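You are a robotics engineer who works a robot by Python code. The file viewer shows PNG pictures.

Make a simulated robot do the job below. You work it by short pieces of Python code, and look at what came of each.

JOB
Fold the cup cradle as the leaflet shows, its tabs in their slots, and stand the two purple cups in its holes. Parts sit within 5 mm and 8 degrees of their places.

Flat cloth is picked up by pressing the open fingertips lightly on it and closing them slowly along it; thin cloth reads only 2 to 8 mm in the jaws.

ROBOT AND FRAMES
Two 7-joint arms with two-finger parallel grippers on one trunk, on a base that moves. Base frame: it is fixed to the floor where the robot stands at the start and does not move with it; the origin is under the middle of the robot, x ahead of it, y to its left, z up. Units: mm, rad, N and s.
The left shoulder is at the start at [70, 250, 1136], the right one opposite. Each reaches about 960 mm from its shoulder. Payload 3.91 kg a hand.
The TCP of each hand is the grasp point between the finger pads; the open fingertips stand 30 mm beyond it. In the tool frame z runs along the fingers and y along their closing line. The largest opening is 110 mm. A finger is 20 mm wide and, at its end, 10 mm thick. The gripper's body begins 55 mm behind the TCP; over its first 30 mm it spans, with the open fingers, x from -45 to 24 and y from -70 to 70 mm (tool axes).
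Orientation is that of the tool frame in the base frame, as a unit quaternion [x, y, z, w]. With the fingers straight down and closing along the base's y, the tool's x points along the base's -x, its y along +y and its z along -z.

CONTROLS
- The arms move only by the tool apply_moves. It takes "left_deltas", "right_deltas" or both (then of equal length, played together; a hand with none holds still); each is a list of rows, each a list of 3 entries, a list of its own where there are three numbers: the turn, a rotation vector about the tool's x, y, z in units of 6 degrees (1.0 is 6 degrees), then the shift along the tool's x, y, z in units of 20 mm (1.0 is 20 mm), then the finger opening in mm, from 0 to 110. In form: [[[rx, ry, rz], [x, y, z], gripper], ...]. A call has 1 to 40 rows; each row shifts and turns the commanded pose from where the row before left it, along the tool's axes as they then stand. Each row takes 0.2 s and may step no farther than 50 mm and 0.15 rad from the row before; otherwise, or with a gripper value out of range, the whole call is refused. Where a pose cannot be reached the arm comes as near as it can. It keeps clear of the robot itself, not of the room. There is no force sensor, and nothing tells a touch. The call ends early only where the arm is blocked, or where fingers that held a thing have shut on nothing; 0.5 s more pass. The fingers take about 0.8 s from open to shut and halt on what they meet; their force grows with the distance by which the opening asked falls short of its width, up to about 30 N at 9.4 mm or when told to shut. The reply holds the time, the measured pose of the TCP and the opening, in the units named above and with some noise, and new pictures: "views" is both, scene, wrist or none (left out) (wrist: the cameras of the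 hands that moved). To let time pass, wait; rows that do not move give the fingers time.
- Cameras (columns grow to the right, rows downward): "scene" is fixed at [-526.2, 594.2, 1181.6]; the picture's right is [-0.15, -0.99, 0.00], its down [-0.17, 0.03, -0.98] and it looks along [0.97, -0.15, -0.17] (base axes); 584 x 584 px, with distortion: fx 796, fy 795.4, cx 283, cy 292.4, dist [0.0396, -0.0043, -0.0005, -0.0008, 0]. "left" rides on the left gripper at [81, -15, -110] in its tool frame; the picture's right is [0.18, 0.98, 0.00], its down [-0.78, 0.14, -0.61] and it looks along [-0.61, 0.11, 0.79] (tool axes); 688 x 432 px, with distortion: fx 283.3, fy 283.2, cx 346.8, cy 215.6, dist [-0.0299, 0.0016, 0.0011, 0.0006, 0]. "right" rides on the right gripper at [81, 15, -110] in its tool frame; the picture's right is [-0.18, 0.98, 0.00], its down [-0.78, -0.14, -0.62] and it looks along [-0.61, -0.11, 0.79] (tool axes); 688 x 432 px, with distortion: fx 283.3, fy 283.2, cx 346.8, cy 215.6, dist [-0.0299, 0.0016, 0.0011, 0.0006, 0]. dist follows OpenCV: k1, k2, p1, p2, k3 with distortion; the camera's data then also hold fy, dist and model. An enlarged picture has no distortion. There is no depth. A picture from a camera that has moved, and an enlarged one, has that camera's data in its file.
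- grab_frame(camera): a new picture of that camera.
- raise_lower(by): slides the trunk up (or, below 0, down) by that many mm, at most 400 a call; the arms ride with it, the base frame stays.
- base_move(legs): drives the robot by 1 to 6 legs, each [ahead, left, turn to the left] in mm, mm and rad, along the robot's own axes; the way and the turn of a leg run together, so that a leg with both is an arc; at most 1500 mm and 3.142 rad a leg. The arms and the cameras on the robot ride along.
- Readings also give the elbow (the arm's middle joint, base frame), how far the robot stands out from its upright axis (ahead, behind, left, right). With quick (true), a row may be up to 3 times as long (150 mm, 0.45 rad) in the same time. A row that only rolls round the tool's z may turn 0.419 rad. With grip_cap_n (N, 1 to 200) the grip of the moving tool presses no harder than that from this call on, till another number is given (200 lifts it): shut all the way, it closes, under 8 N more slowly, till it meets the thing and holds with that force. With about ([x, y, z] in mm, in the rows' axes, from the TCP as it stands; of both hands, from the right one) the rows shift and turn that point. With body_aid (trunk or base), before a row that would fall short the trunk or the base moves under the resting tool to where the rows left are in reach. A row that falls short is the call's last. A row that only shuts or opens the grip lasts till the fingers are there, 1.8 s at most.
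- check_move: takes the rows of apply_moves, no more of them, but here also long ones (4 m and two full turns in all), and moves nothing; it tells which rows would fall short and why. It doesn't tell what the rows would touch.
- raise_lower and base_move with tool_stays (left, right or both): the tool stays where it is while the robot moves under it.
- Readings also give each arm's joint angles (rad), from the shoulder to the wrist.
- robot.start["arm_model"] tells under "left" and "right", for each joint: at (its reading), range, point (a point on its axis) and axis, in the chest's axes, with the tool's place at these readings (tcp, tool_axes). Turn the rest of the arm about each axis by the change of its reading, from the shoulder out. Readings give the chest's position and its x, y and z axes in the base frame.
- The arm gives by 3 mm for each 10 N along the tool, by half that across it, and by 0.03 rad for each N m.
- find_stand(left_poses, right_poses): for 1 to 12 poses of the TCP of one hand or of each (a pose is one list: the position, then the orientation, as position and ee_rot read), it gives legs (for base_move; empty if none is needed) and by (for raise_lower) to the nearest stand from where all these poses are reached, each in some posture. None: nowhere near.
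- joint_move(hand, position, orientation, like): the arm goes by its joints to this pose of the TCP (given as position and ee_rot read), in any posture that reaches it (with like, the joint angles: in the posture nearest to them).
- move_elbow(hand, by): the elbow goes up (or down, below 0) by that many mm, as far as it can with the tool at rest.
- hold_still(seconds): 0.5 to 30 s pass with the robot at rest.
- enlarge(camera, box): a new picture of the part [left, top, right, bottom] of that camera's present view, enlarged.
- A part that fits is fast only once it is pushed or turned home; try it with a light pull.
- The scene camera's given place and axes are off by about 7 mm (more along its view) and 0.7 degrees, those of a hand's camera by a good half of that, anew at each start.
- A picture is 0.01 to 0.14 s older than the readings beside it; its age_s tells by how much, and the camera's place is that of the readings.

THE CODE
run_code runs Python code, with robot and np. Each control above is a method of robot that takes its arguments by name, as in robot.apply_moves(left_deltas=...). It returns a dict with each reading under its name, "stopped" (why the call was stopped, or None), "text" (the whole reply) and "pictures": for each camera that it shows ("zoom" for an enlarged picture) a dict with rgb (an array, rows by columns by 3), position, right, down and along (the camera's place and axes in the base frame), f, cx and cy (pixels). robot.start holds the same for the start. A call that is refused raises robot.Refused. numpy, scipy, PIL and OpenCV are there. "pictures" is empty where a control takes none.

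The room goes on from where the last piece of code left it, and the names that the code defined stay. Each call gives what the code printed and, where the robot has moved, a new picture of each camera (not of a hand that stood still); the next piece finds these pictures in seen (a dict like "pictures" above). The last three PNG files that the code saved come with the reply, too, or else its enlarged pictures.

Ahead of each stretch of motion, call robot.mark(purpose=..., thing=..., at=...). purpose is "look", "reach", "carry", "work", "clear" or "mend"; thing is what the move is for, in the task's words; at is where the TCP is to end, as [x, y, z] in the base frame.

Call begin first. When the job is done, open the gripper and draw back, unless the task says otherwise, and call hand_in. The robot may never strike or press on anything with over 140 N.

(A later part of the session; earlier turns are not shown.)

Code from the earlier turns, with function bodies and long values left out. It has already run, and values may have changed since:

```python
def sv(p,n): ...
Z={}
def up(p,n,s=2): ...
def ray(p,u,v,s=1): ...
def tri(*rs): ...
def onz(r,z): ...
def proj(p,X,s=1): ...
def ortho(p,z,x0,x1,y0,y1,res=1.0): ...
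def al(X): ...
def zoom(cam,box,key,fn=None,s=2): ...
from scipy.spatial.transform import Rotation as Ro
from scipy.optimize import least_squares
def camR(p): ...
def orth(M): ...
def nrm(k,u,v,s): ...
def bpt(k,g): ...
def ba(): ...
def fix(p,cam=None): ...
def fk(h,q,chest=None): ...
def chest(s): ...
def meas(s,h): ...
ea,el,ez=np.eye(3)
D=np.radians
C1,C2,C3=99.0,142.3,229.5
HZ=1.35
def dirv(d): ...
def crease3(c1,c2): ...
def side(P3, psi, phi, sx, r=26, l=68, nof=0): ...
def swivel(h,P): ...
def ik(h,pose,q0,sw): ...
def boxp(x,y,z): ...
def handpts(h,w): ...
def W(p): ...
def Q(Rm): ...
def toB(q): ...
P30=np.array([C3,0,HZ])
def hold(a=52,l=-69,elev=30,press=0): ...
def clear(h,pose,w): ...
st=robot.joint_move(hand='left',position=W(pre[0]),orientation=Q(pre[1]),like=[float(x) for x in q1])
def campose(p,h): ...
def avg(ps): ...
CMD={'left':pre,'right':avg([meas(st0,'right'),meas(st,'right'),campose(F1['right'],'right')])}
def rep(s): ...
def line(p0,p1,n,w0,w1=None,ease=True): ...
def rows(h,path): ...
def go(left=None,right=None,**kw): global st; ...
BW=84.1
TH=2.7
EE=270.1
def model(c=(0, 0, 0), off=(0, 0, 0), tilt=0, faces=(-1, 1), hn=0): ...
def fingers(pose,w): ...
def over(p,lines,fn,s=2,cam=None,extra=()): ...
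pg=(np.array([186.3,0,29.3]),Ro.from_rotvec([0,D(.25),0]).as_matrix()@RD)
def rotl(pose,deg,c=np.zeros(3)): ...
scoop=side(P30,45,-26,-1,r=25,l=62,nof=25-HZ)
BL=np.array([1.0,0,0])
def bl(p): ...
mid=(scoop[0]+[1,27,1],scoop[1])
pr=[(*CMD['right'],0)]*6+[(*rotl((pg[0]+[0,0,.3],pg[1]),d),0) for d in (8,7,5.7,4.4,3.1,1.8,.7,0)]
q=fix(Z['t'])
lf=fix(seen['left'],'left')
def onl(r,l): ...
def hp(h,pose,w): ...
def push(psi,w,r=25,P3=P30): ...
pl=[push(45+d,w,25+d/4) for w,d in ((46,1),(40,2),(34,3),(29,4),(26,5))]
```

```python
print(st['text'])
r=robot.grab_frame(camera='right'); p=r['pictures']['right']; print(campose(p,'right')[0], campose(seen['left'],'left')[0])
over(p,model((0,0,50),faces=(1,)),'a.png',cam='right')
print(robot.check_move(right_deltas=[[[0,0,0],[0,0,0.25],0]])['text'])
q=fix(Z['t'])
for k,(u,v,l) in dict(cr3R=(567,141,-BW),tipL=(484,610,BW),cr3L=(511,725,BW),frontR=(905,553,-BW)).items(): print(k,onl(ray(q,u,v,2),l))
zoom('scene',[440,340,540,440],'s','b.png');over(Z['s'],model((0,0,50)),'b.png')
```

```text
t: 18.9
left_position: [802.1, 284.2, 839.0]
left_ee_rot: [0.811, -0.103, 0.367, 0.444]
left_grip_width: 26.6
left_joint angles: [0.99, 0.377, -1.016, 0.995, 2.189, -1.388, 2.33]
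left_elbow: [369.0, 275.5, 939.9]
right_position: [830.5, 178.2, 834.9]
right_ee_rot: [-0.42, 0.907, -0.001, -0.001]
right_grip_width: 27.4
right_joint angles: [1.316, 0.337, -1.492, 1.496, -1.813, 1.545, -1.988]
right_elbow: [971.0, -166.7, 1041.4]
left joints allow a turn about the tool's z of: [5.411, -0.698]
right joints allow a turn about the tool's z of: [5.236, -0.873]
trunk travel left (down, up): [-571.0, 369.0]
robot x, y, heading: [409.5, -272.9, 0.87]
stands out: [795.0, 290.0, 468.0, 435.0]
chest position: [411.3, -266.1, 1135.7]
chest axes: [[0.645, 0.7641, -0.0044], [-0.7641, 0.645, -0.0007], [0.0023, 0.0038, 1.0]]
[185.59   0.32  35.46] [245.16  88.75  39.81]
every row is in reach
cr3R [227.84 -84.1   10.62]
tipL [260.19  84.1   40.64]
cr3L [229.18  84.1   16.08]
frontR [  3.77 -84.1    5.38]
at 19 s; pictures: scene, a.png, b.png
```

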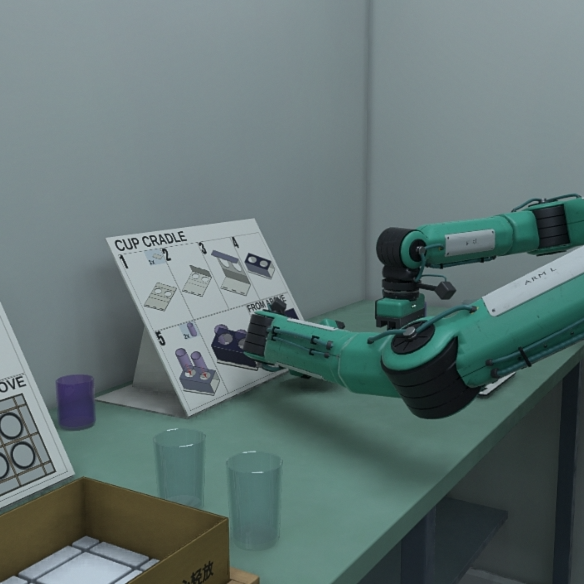

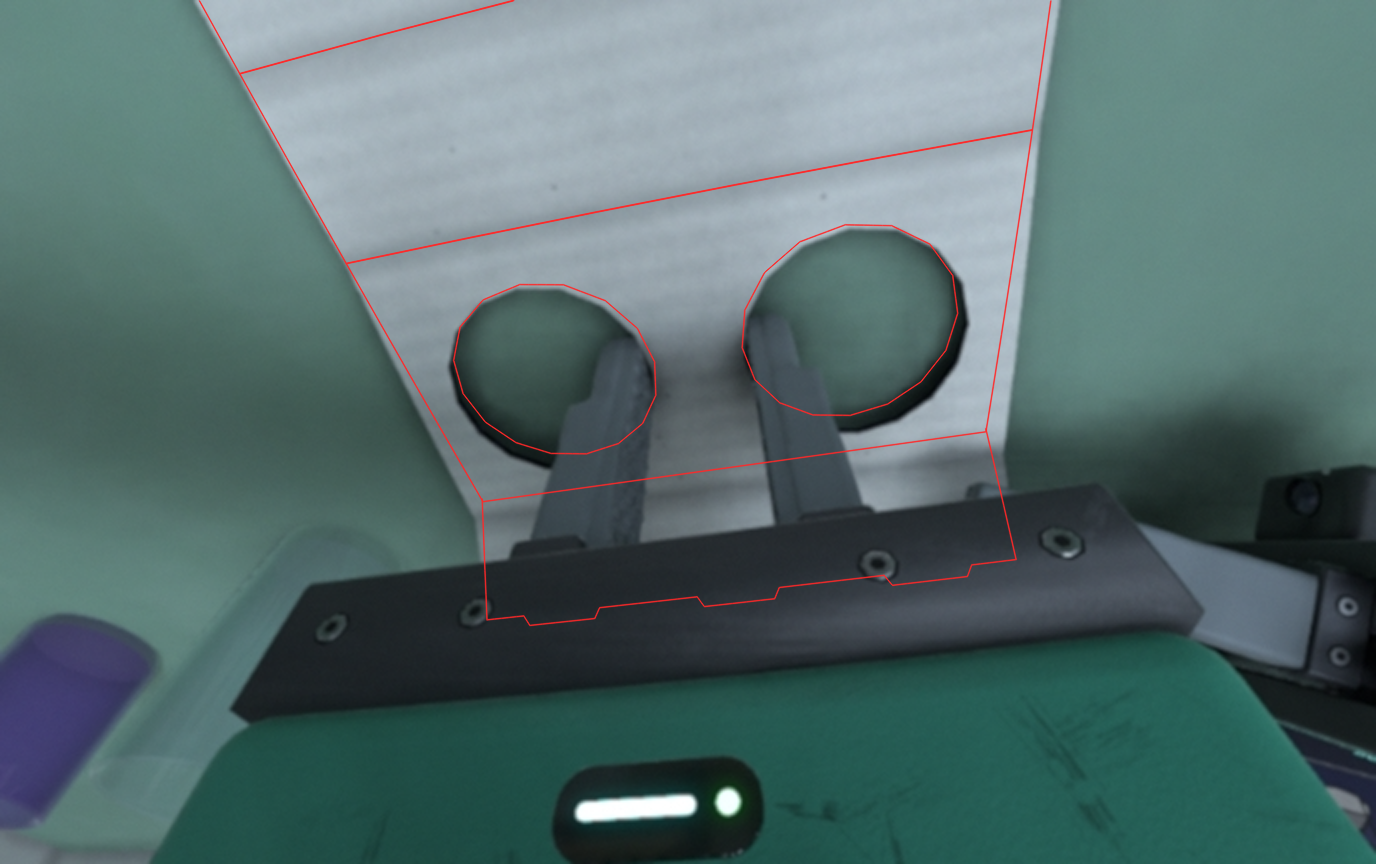

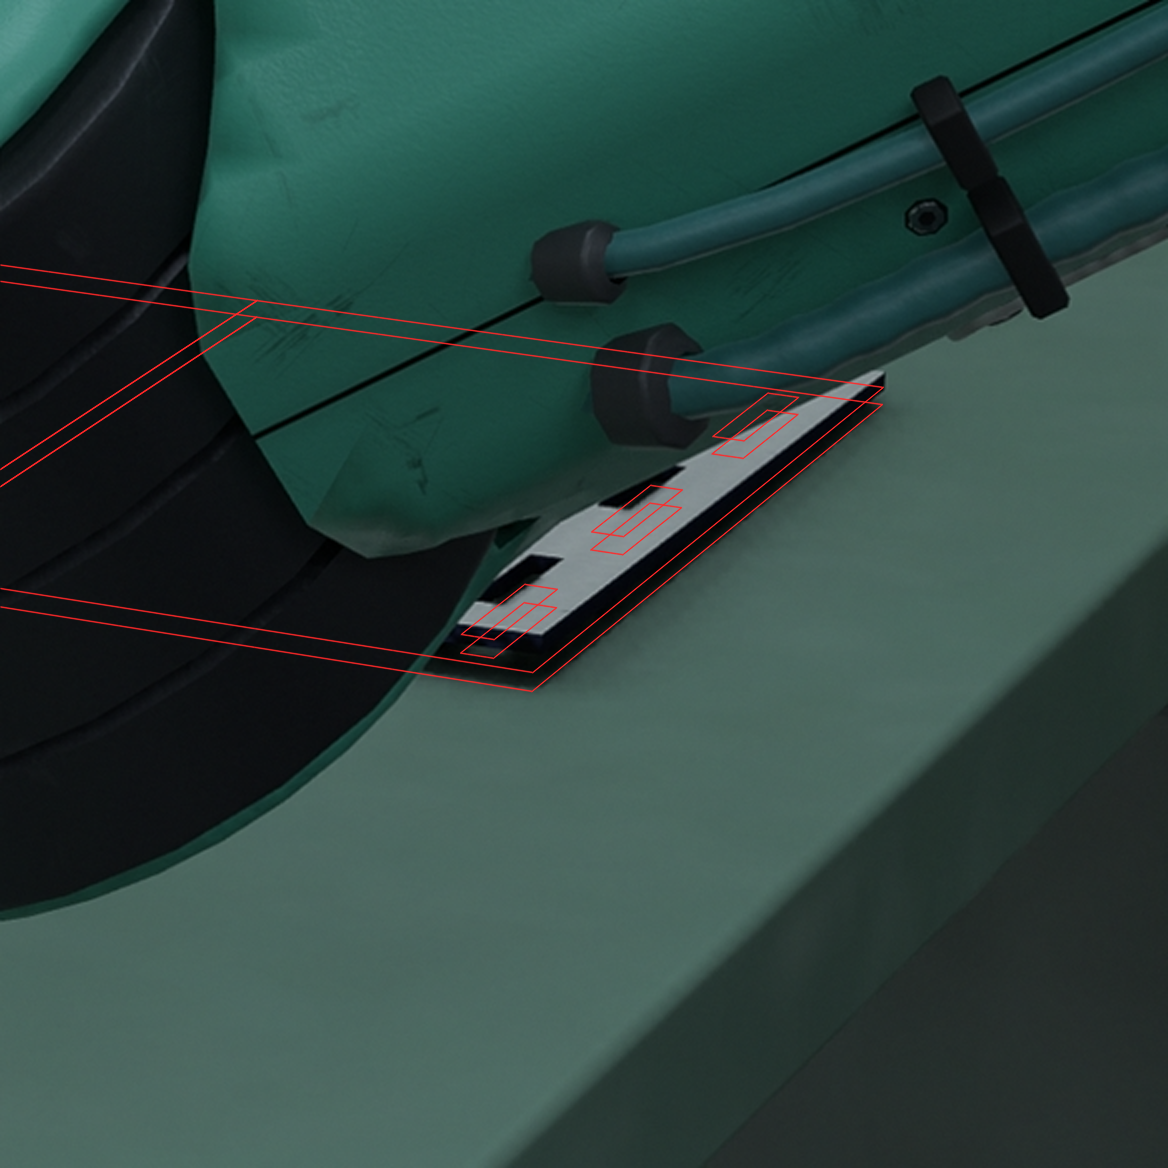

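```python
CMD['right']=(CMD['right'][0]*[1,1,0]+[0,0,35.0],CMD['right'][1])
pl=[push(ps,w,r) for ps,w,r in ((51,26,26.3),(54,26,26.5),(59,23,26.5),(65,20,27),(71,17,27),(77,14,27),(83,14,27),(88,14,27),(90,14,27))]
pr=line(CMD['right'],(CMD['right'][0]-[0,0,5.2],CMD['right'][1]),3,0,ease=False); pr+=[pr[-1]]*(len(pl)-3)
robot.mark(purpose='work',thing='cup cradle',at=W(pl[-1][0]))
go(pl,pr)
zoom('left',[180,20,580,270],'t','a.png')
over(Z['t'],model((0,0,90),faces=(1,)),'a.png')
over(robot.grab_frame(camera='right')['pictures']['right'],model((0,0,90),faces=(1,)),'b.png',cam='right')
```

```text
left pos [225.2  88.8  42.8] err [ 0.4 -0.2  1.3] rot err [ 0.14 -0.1   0.23] w 14.8 q [ 0.87  0.53 -0.98  1.39  1.94 -1.02  1.95] elbow [-84. 472. 121.]
right pos [184.5  -0.5  31. ] err [-1.8 -0.5  1.2] rot err [ 0.1  -0.04  0.31] w 27.4 q [ 1.31  0.34 -1.49  1.49 -1.81  1.54 -2.  ] elbow [  11. -328.  238.]
t 21.1 chest [-425.6   31.9  335.2]
at 21 s; pictures: scene, right, left, a.png, b.png
```

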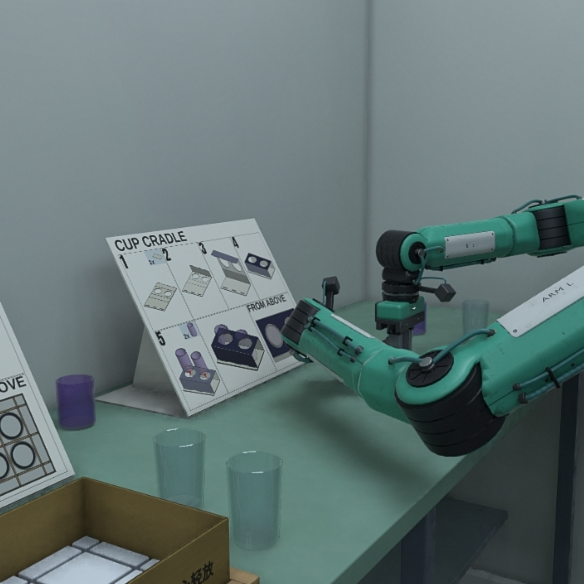

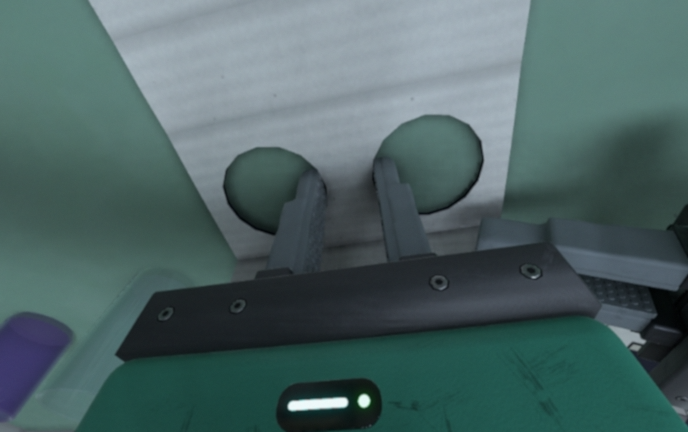

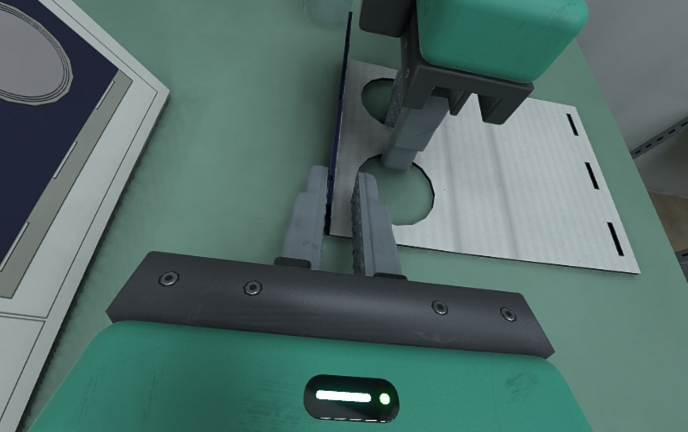

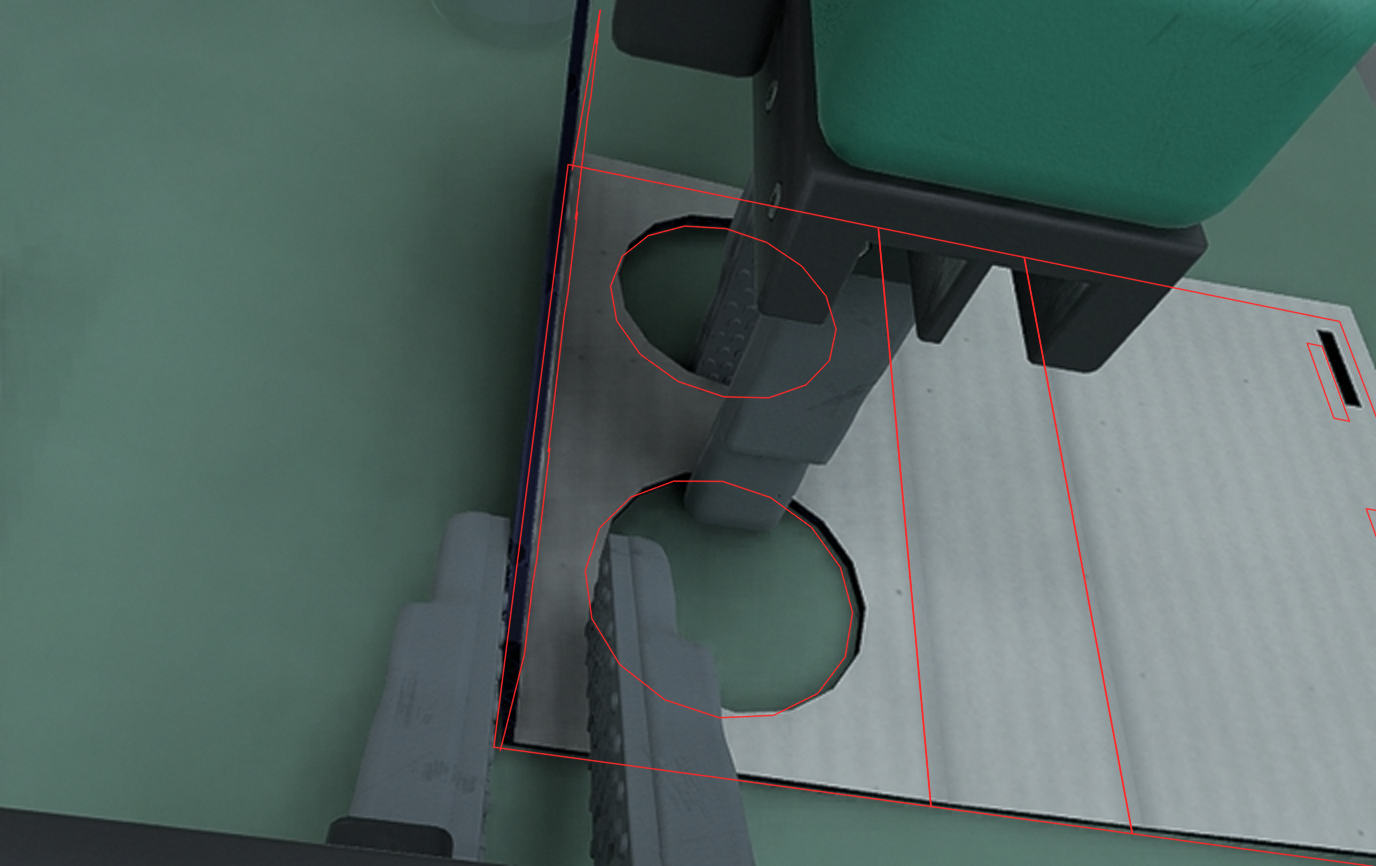

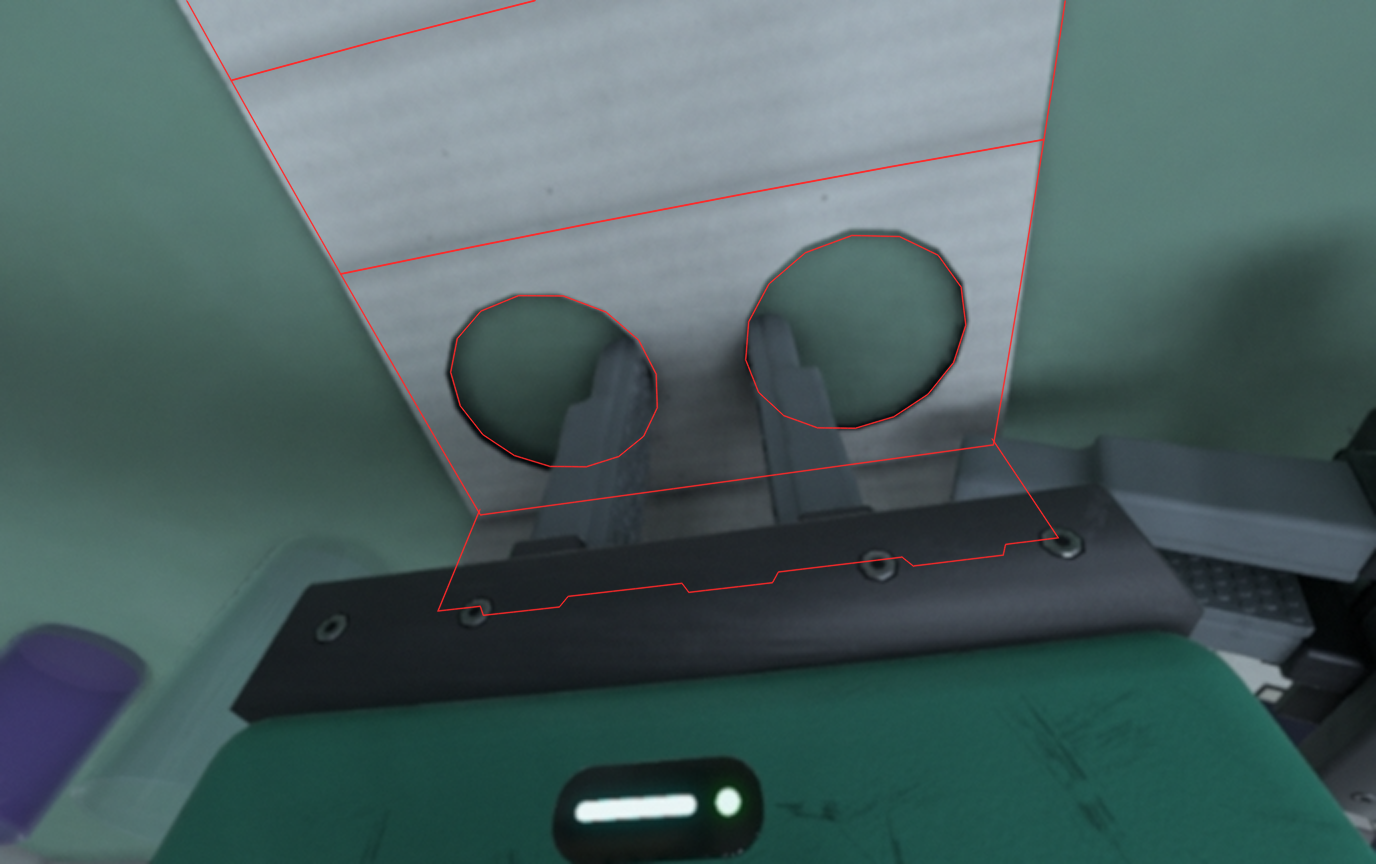

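```python
P3=np.array([228,0,3.0])
pl=[push(ps,14,r,P3) for ps,r in ((95,27),(102,27.5),(109,28),(115,28.5),(118,29),(118,29),(113,28),(105,26),(97,24),(90,23),(87,22))]
robot.mark(purpose='work',thing='cup cradle',at=W(pl[-1][0]))
go(pl)
zoom('left',[180,20,580,270],'t','a.png')
over(Z['t'],model((0,0,90),(-1.5,-1.5,0),faces=(1,)),'a.png')
over(robot.grab_frame(camera='right')['pictures']['right'],model((0,0,90),(-1.5,-1.5,0),faces=(1,)),'b.png',cam='right')
```

```text
left pos [224.   87.9  39.6] err [-1.2 -1.1  1.2] rot err [-0.15 -0.09  0.14] w 14.7 q [ 0.88  0.53 -0.98  1.36  1.97 -1.04  1.97] elbow [-82. 469. 116.]
right pos [184.3  -0.5  30.9] err [-2.  -0.5  1.1] rot err [ 0.05 -0.15  0.31] w 27.4 q [ 1.31  0.34 -1.49  1.49 -1.81  1.54 -2.  ] elbow [  14. -331.  240.]
t 23.6 chest [-425.8   31.9  335.5]
at 24 s; pictures: scene, left, a.png, b.png
```

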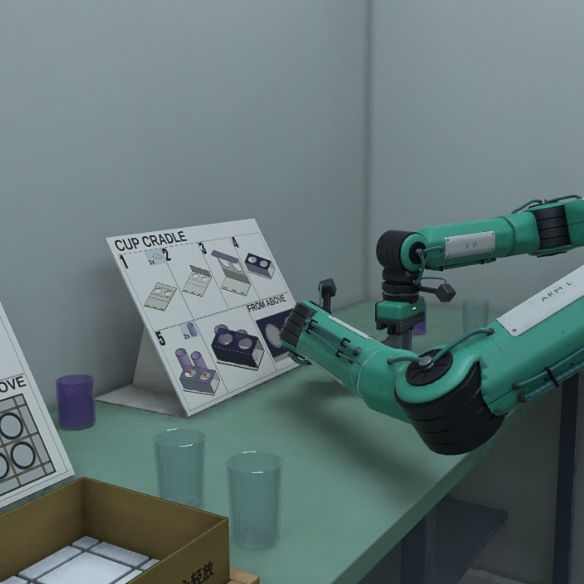

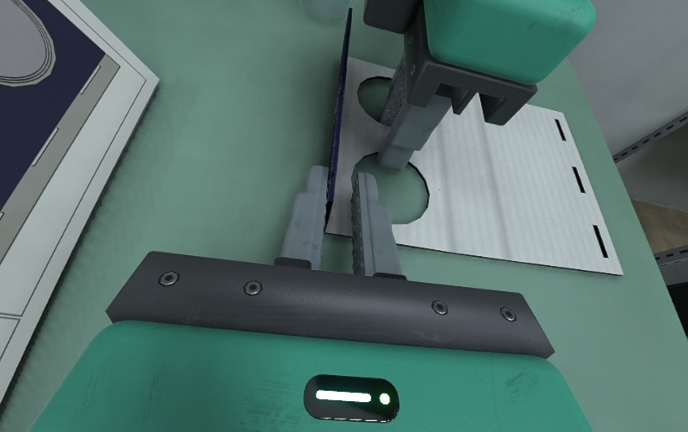

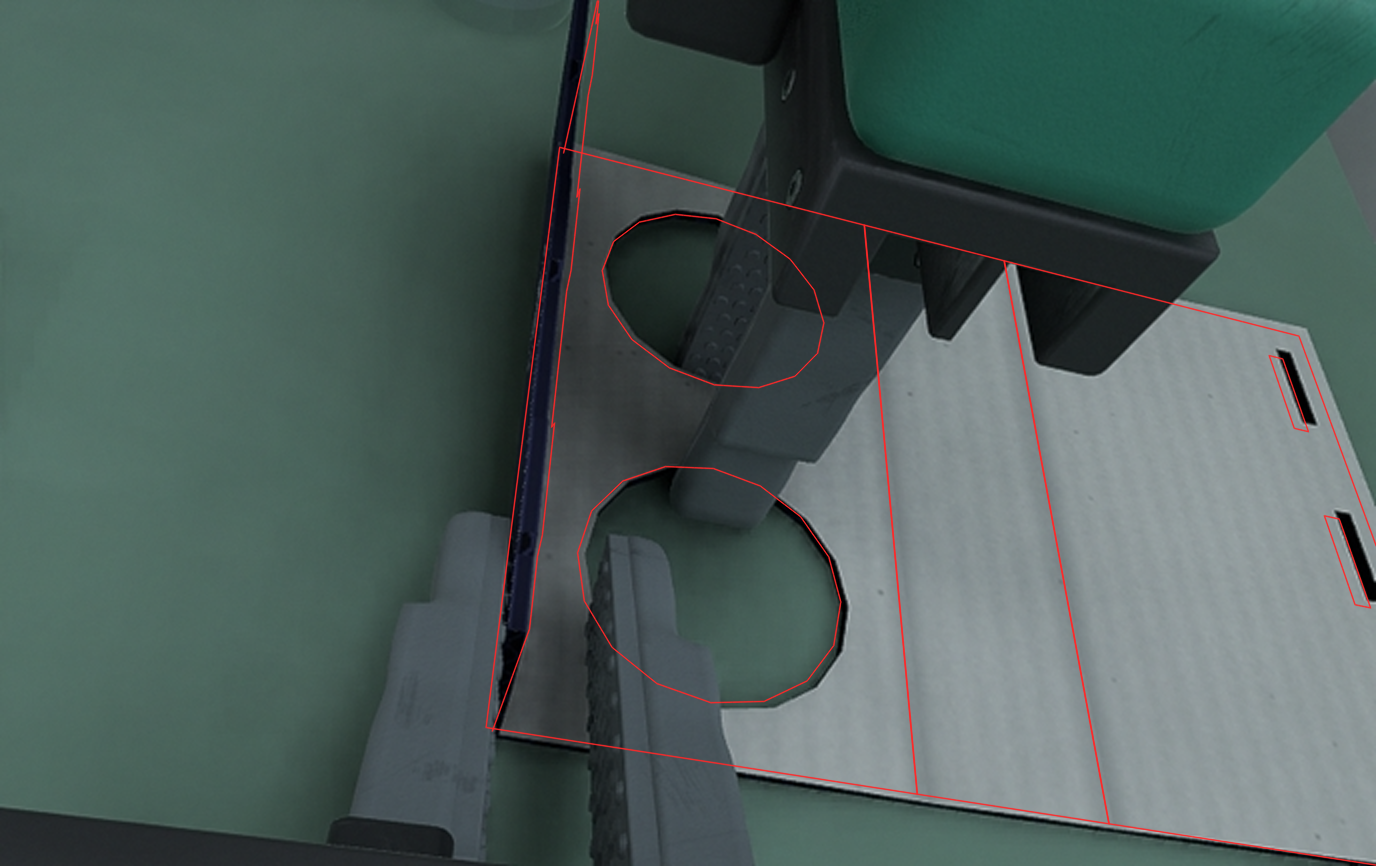

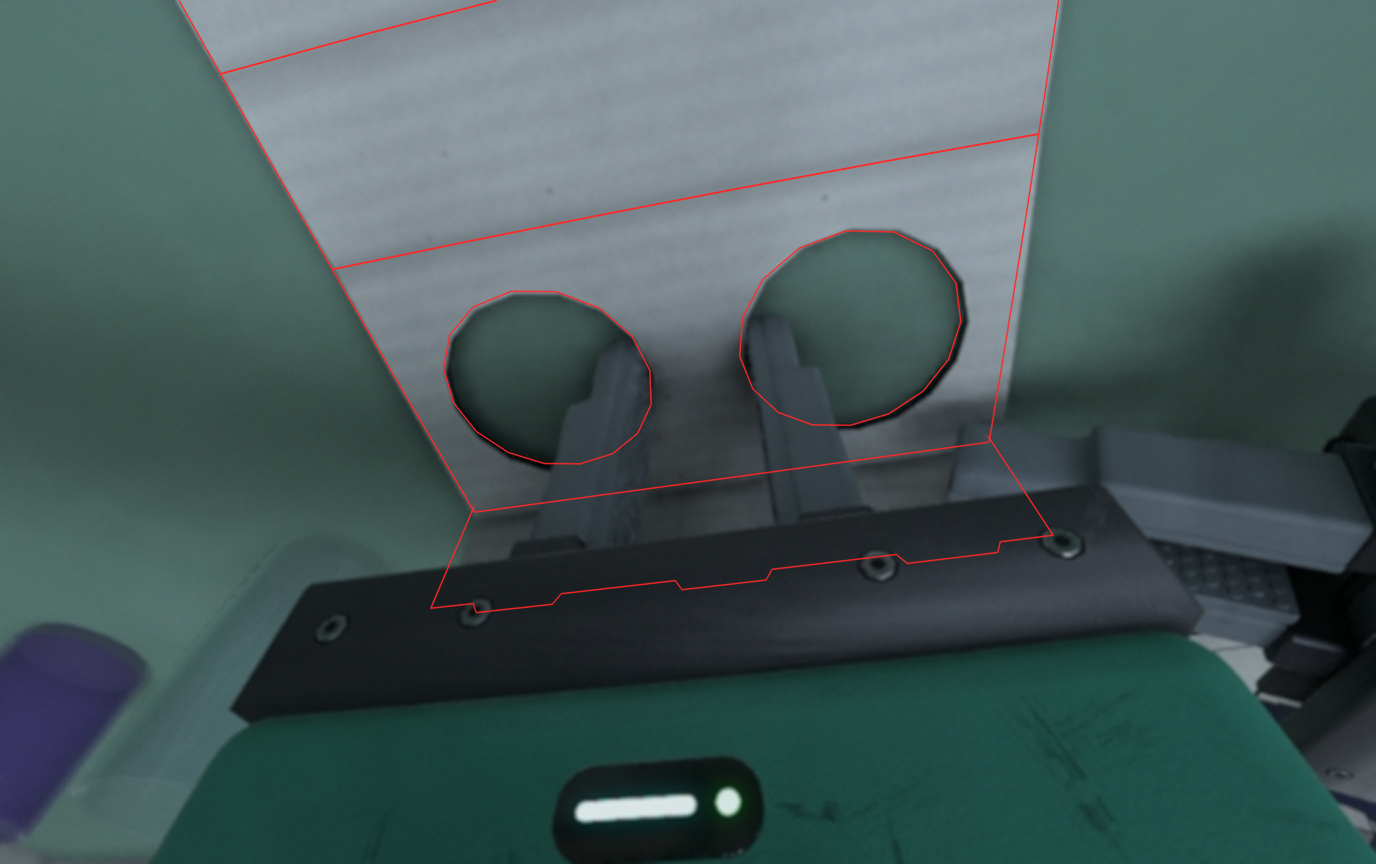

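```python
def bez(P,R0,R1,n,w0,w1,r0=0.,r1=1.,wr=(0,1)):
    from math import comb
    P=np.array(P,float);m=len(P)-1;tt=np.linspace(0,1,400)
    Cv=sum(comb(m,i)*np.outer(tt**i*(1-tt)**(m-i),P[i]) for i in range(m+1)); ss=np.r_[0,np.cumsum(np.linalg.norm(np.diff(Cv,axis=0),axis=1))];ss/=ss[-1]
    rv=Ro.from_matrix(R0.T@R1).as_rotvec();out=[]
    for i in range(1,n+1):
        u=i/n;s=.25*u+.75*(3*u*u-2*u**3); k=np.clip((u-r0)/(r1-r0),0,1); k=.7*k+.3*(3*k*k-2*k**3)
        out.append((np.array([np.interp(s,ss,Cv[:,j]) for j in range(3)]),R0@Ro.from_rotvec(rv*k).as_matrix(),w0+(w1-w0)*np.clip((u-wr[0])/(wr[1]-wr[0]),0,1)))
    return out
def mx(h,pa):
    r=rows(h,pa); return round(max(np.linalg.norm(x[0]) for x in r)*D(6),3),round(max(np.linalg.norm(x[1]) for x in r)*20,1)
hd=hold(a=51,l=-69,press=3.0); p0=CMD['right']
pa=[(*p0,38)]+bez([p0[0],p0[0]+[0,0,50],hd[0]+[0,0,55],hd[0]+[0,0,3]],p0[1],hd[1],17,38,24,.1,.95,(.3,.6))+[(*hd,24)]
print(mx('right',pa))
for p in pa: print(p[0].round(),clear('right',p,p[2]))
print(robot.check_move(right_deltas=rows('right',pa))['text'])
```

```text
(np.float64(0.145), np.float64(15.8))
[186.   0.  30.] tip -0.2 body 29.7 leaf 141 l -57..57
[186.  -0.  34.] tip 4.1 body 34.1 leaf 144 l -57..57
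[184.  -2.  41.] tip 10.2 body 40.1 leaf 148 l -60..55
[179.  -5.  48.] tip 15.8 body 45.3 leaf 156 l -70..51
[171. -10.  54.] tip 20.6 body 49.6 leaf 165 l -82..44
[161. -17.  59.] tip 24.3 body 52.5 leaf 174 l -105..34
[150. -24.  63.] tip 27.2 body 54.3 leaf 183 l -130..22
[138. -32.  65.] tip 29.1 body 55.1 leaf 192 l -156..7
[125. -41.  66.] tip 30.3 body 54.9 leaf 202 l -182..-8
[111. -50.  66.] tip 30.7 body 53.8 leaf 210 l -207..-25
[ 99. -58.  64.] tip 30.2 body 51.8 leaf 216 l -231..-43
[ 86. -67.  62.] tip 28.6 body 48.6 leaf 222 l -251..-60
[ 75. -74.  57.] tip 25.9 body 44.3 leaf 228 l -268..-77
[ 65. -80.  52.] tip 22.1 body 39.0 leaf 233 l -282..-93
[ 58. -85.  45.] tip 17.1 body 32.7 leaf 236 l -292..-106
[ 53. -89.  37.] tip 11.6 body 26.0 leaf 237 l -298..-117
[ 51. -90.  31.] tip 6.8 body 19.5 leaf 236 l -300..-125
[ 51. -90.  26.] tip 2.7 body 14.9 leaf 235 l -301..-126
[ 51. -90.  23.] tip -0.3 body 11.9 leaf 233 l -301..-126
every row is in reach
at 24 s; pictures: scene
```

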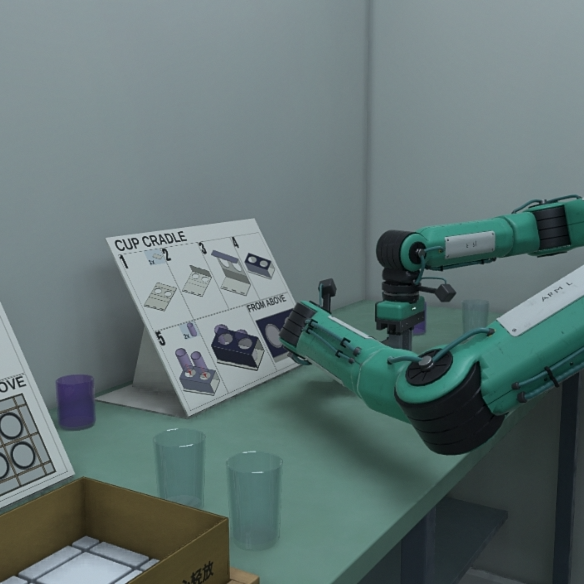

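```python
robot.mark(purpose='reach',thing='cup cradle',at=W(hd[0]))
go(right=pa)
zoom('left',[280,0,688,290],'t','a.png')
over(Z['t'],model((0,0,90),(-1.5,-1,0),faces=(1,)),'a.png',extra=fingers(meas(st,'right'),24))
Z['u']=robot.grab_frame(camera='right')['pictures']['right'];Z['u']['cam']='right'
over(Z['u'],model((0,0,90),(-1.5,-1,0),faces=(1,)),'b.png')
print(campose(Z['u'],'right')[0],campose(Z['t'],'left')[0])
```

```text
left pos [224.   87.2  39.4] err [-1.2 -1.8  1. ] rot err [-0.07 -0.02 -0.03] w 14.0 q [ 0.88  0.52 -0.98  1.36  1.97 -1.04  1.97] elbow [-82. 466. 121.]
right pos [ 49.5 -90.3  24.9] err [-1.5 -0.3  1.5] rot err [ 1.1  -0.14  0.14] w 22.6 q [ 0.67  0.95 -1.05  1.96 -1.22  0.78 -1.09] elbow [-201. -535.  148.]
t 28.0 chest [-427.4   29.8  336.3]
[ 50.32 -90.31  26.29] [223.6   88.95  39.53]
at 28 s; pictures: scene, right, a.png, b.png
```

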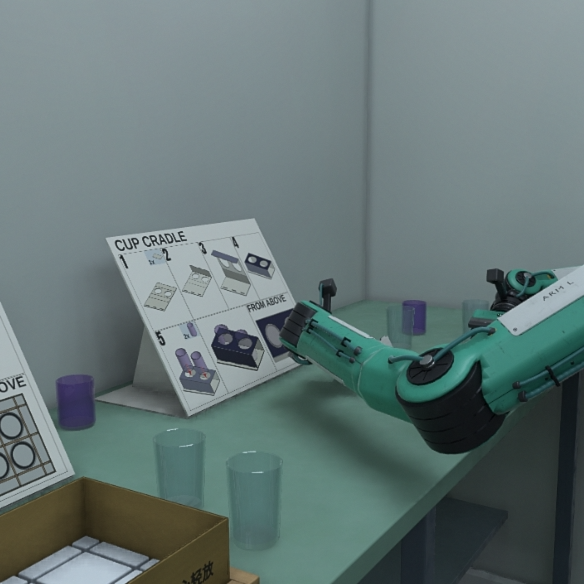

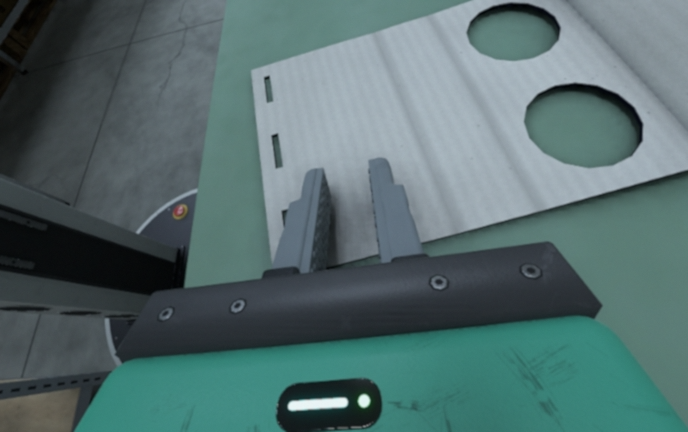

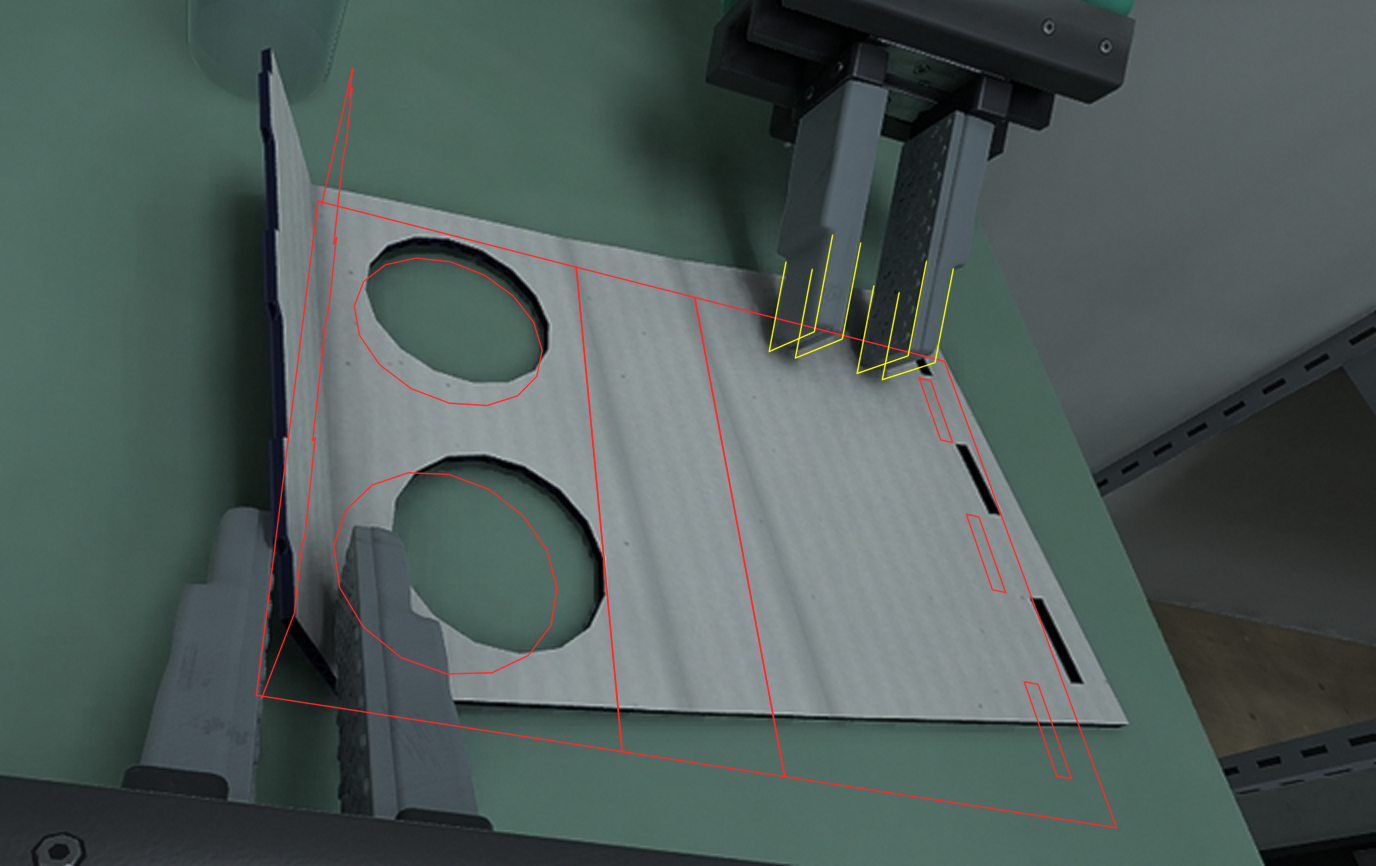

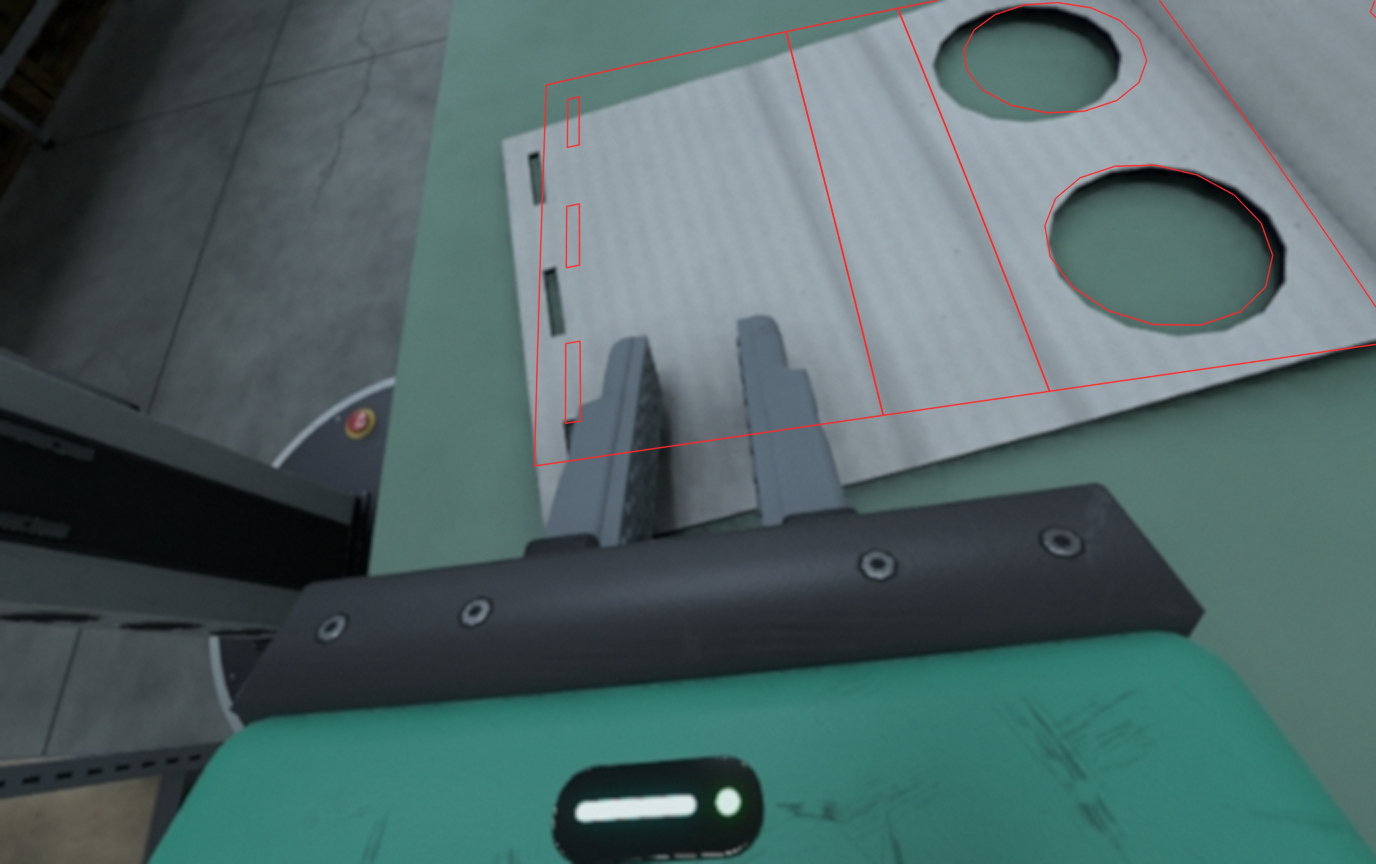

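```python
ql=fix(Z['t']);qr=fix(Z['u'])
def fitpose(obs):
    P=np.array([onz(ray(q,u,v,2),2.7)[:2] for q,(u,v),_ in obs]);M=np.array([m for _,_,m in obs])
    def f(x): c,s=np.cos(x[2]),np.sin(x[2]); return (M@np.array([[c,s],[-s,c]])+x[:2]-P).ravel()
    s=least_squares(f,[0,0,0]);print(s.x[:2],np.degrees(s.x[2]),s.fun.round(1));return s.x
xl=fitpose([(ql,(1129,723),(0,BW)),(ql,(1084,683),(9.4,72)),(ql,(1033,598),(14.1,44.2)),(ql,(1000,515),(9.4,13.9)),(ql,(956,443),(14.1,-13.9)),(ql,(312,184),(228.5,-BW)),(ql,(336,687),(228.5,BW))])
xr=fitpose([(qr,(502,140),(0,BW)),(qr,(528,154),(9.4,72)),(qr,(546,203),(14.1,44.2)),(qr,(543,270),(9.4,13.9)),(qr,(566,334),(14.1,-13.9))])
for q,a,b in((ql,(460,701),(1129,723)),(ql,(312,184),(770,273)),(qr,(502,140),(935,1)),(qr,(850,484),(1370,342))):
    d=onz(ray(q,*a,2),2.7)-onz(ray(q,*b,2),2.7);print(np.degrees(np.arctan(d[1]/d[0])),onz(ray(q,*a,2),2.7))
```

```text
[ -9.09 -32.9 ] 6.6167242482194855 [ 1.7 -0.   1.4 -0.3  1.9 -0.4 -0.2 -0.4  0.1  0.2 -2.8  2.3 -2.2 -1.3]
[ -7.9  -29.04] 7.45783624247943 [ 0.3 -0.9 -0.1 -0.4  0.2  0.2 -0.1  0.2 -0.2  0.8]
7.408748923365387 [180.99  76.86   2.7 ]
5.551278854655136 [230.38 -92.37   2.7 ]
8.951558039282764 [-19.12  55.21   2.7 ]
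7.790459859226283 [  85.22 -103.02    2.7 ]
at 28 s; pictures: none, as the robot has not moved
```

```python
HN=0.
def mp(M,x):
    M=np.atleast_2d(np.array(M,float)); out=np.zeros((len(M),3)); ang=0;p=np.array([0,0,HZ+HN]);s0=0
    for lo,hi,ci in((-9,C1,0),(C1,C2,x[3]),(C2,C3,x[4]),(C3,999,x[5])):
        if lo>0: p=p+(lo-s0)*dirv(ang);ang+=ci;s0=lo
        k=(M[:,0]>lo)&(M[:,0]<=hi)
        out[k]=p+np.outer(M[k,0]-s0,dirv(ang))+np.outer(M[k,2]*TH/2-HN,dirv(ang+90))+np.outer(M[k,1],el)
    return out@Ro.from_rotvec([0,0,D(x[2])]).as_matrix().T+[x[0],x[1],0]
def fitm(obs,x0,pri=(30,30,20,40,40,40)):
    # obs: (camera, (u,v), model point) or (camera,(u,v),model point A, model point B) for a point on that line
    cams=list({id(o_[0]):o_[0] for o_ in obs}.values()); ids=[id(c) for c in cams]
    def f(x):
        out=[]
        for o_ in obs:
            i=ids.index(id(o_[0])); uv=proj(o_[0],mp(o_[2:],x)-x[6+3*i:9+3*i],2)
            if len(o_)==3: out+=list((uv[0]-o_[1])/2)
            else: d=uv[1]-uv[0];e=uv[0]-o_[1];out.append((d[0]*e[1]-d[1]*e[0])/np.linalg.norm(d)/2)
        return np.r_[out,(x[:6]-x0)/pri,x[6:]/.7]
    s=least_squares(f,np.r_[x0,np.zeros(3*len(cams))],loss='soft_l1'); sd=np.sqrt(np.diag(np.linalg.inv(s.jac.T@s.jac)))
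    print('fit',s.x[:6],'sd',sd[:6],'cam',s.x[6:]);print('  res px',(2*s.fun[:-len(s.x)]).round(0)); return s.x[:6]
obs=[(ql,(1129,723),(0,BW,1)),(ql,(1084,683),(9.4,72,1)),(ql,(1033,598),(14.1,44.2,1)),(ql,(1000,515),(9.4,13.9,1)),(ql,(956,443),(14.1,-13.9,1)),(ql,(312,184),(228.5,-BW,1)),
 (ql,(271,48),(EE,-BW,1)),(ql,(293,617),(EE,BW,1)),(ql,(460,701),(150,BW,1),(220,BW,1)),(ql,(770,273),(0,-BW,1),(90,-BW,1)),(ql,(334,678),(231,BW,1),(260,BW,1)),(ql,(900,716),(0,BW,1),(90,BW,1)),
 (qr,(502,140),(0,BW,1)),(qr,(528,154),(9.4,72,1)),(qr,(546,203),(14.1,44.2,1)),(qr,(543,270),(9.4,13.9,1)),(qr,(566,334),(14.1,-13.9,1)),
 (qr,(935,1),(150,BW,1),(220,BW,1)),(qr,(850,484),(0,-BW,1),(90,-BW,1)),(qr,(1370,340),(150,-BW,1),(220,-BW,1))]
xf=fitm(obs,np.array([-8,-30,7,0,0,70.]))
over(Z['t'],model(xf[3:],xf[:3],faces=(1,)),'a.png',extra=fingers(meas(st,'left'),14));over(Z['u'],model(xf[3:],xf[:3],faces=(1,)),'b.png')
```

```text
fit [ -7.04 -31.03   7.56   4.28  -4.23  62.5 ] sd [0.58 0.68 0.1  1.98 3.12 1.58] cam [-0.11  0.33 -1.44  0.11 -0.33 -1.33]
  res px [ 0.  1.  0.  1. -3. -0.  1. -0. -1.  0.  1.  1. -1. -0.  0.  0.  2.  1.  1. -2.  0.  1. -0.  1.  1. -0. -0.  1.  0. -0.  1. -0.  0.]
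at 28 s; pictures: a.png, b.png
```

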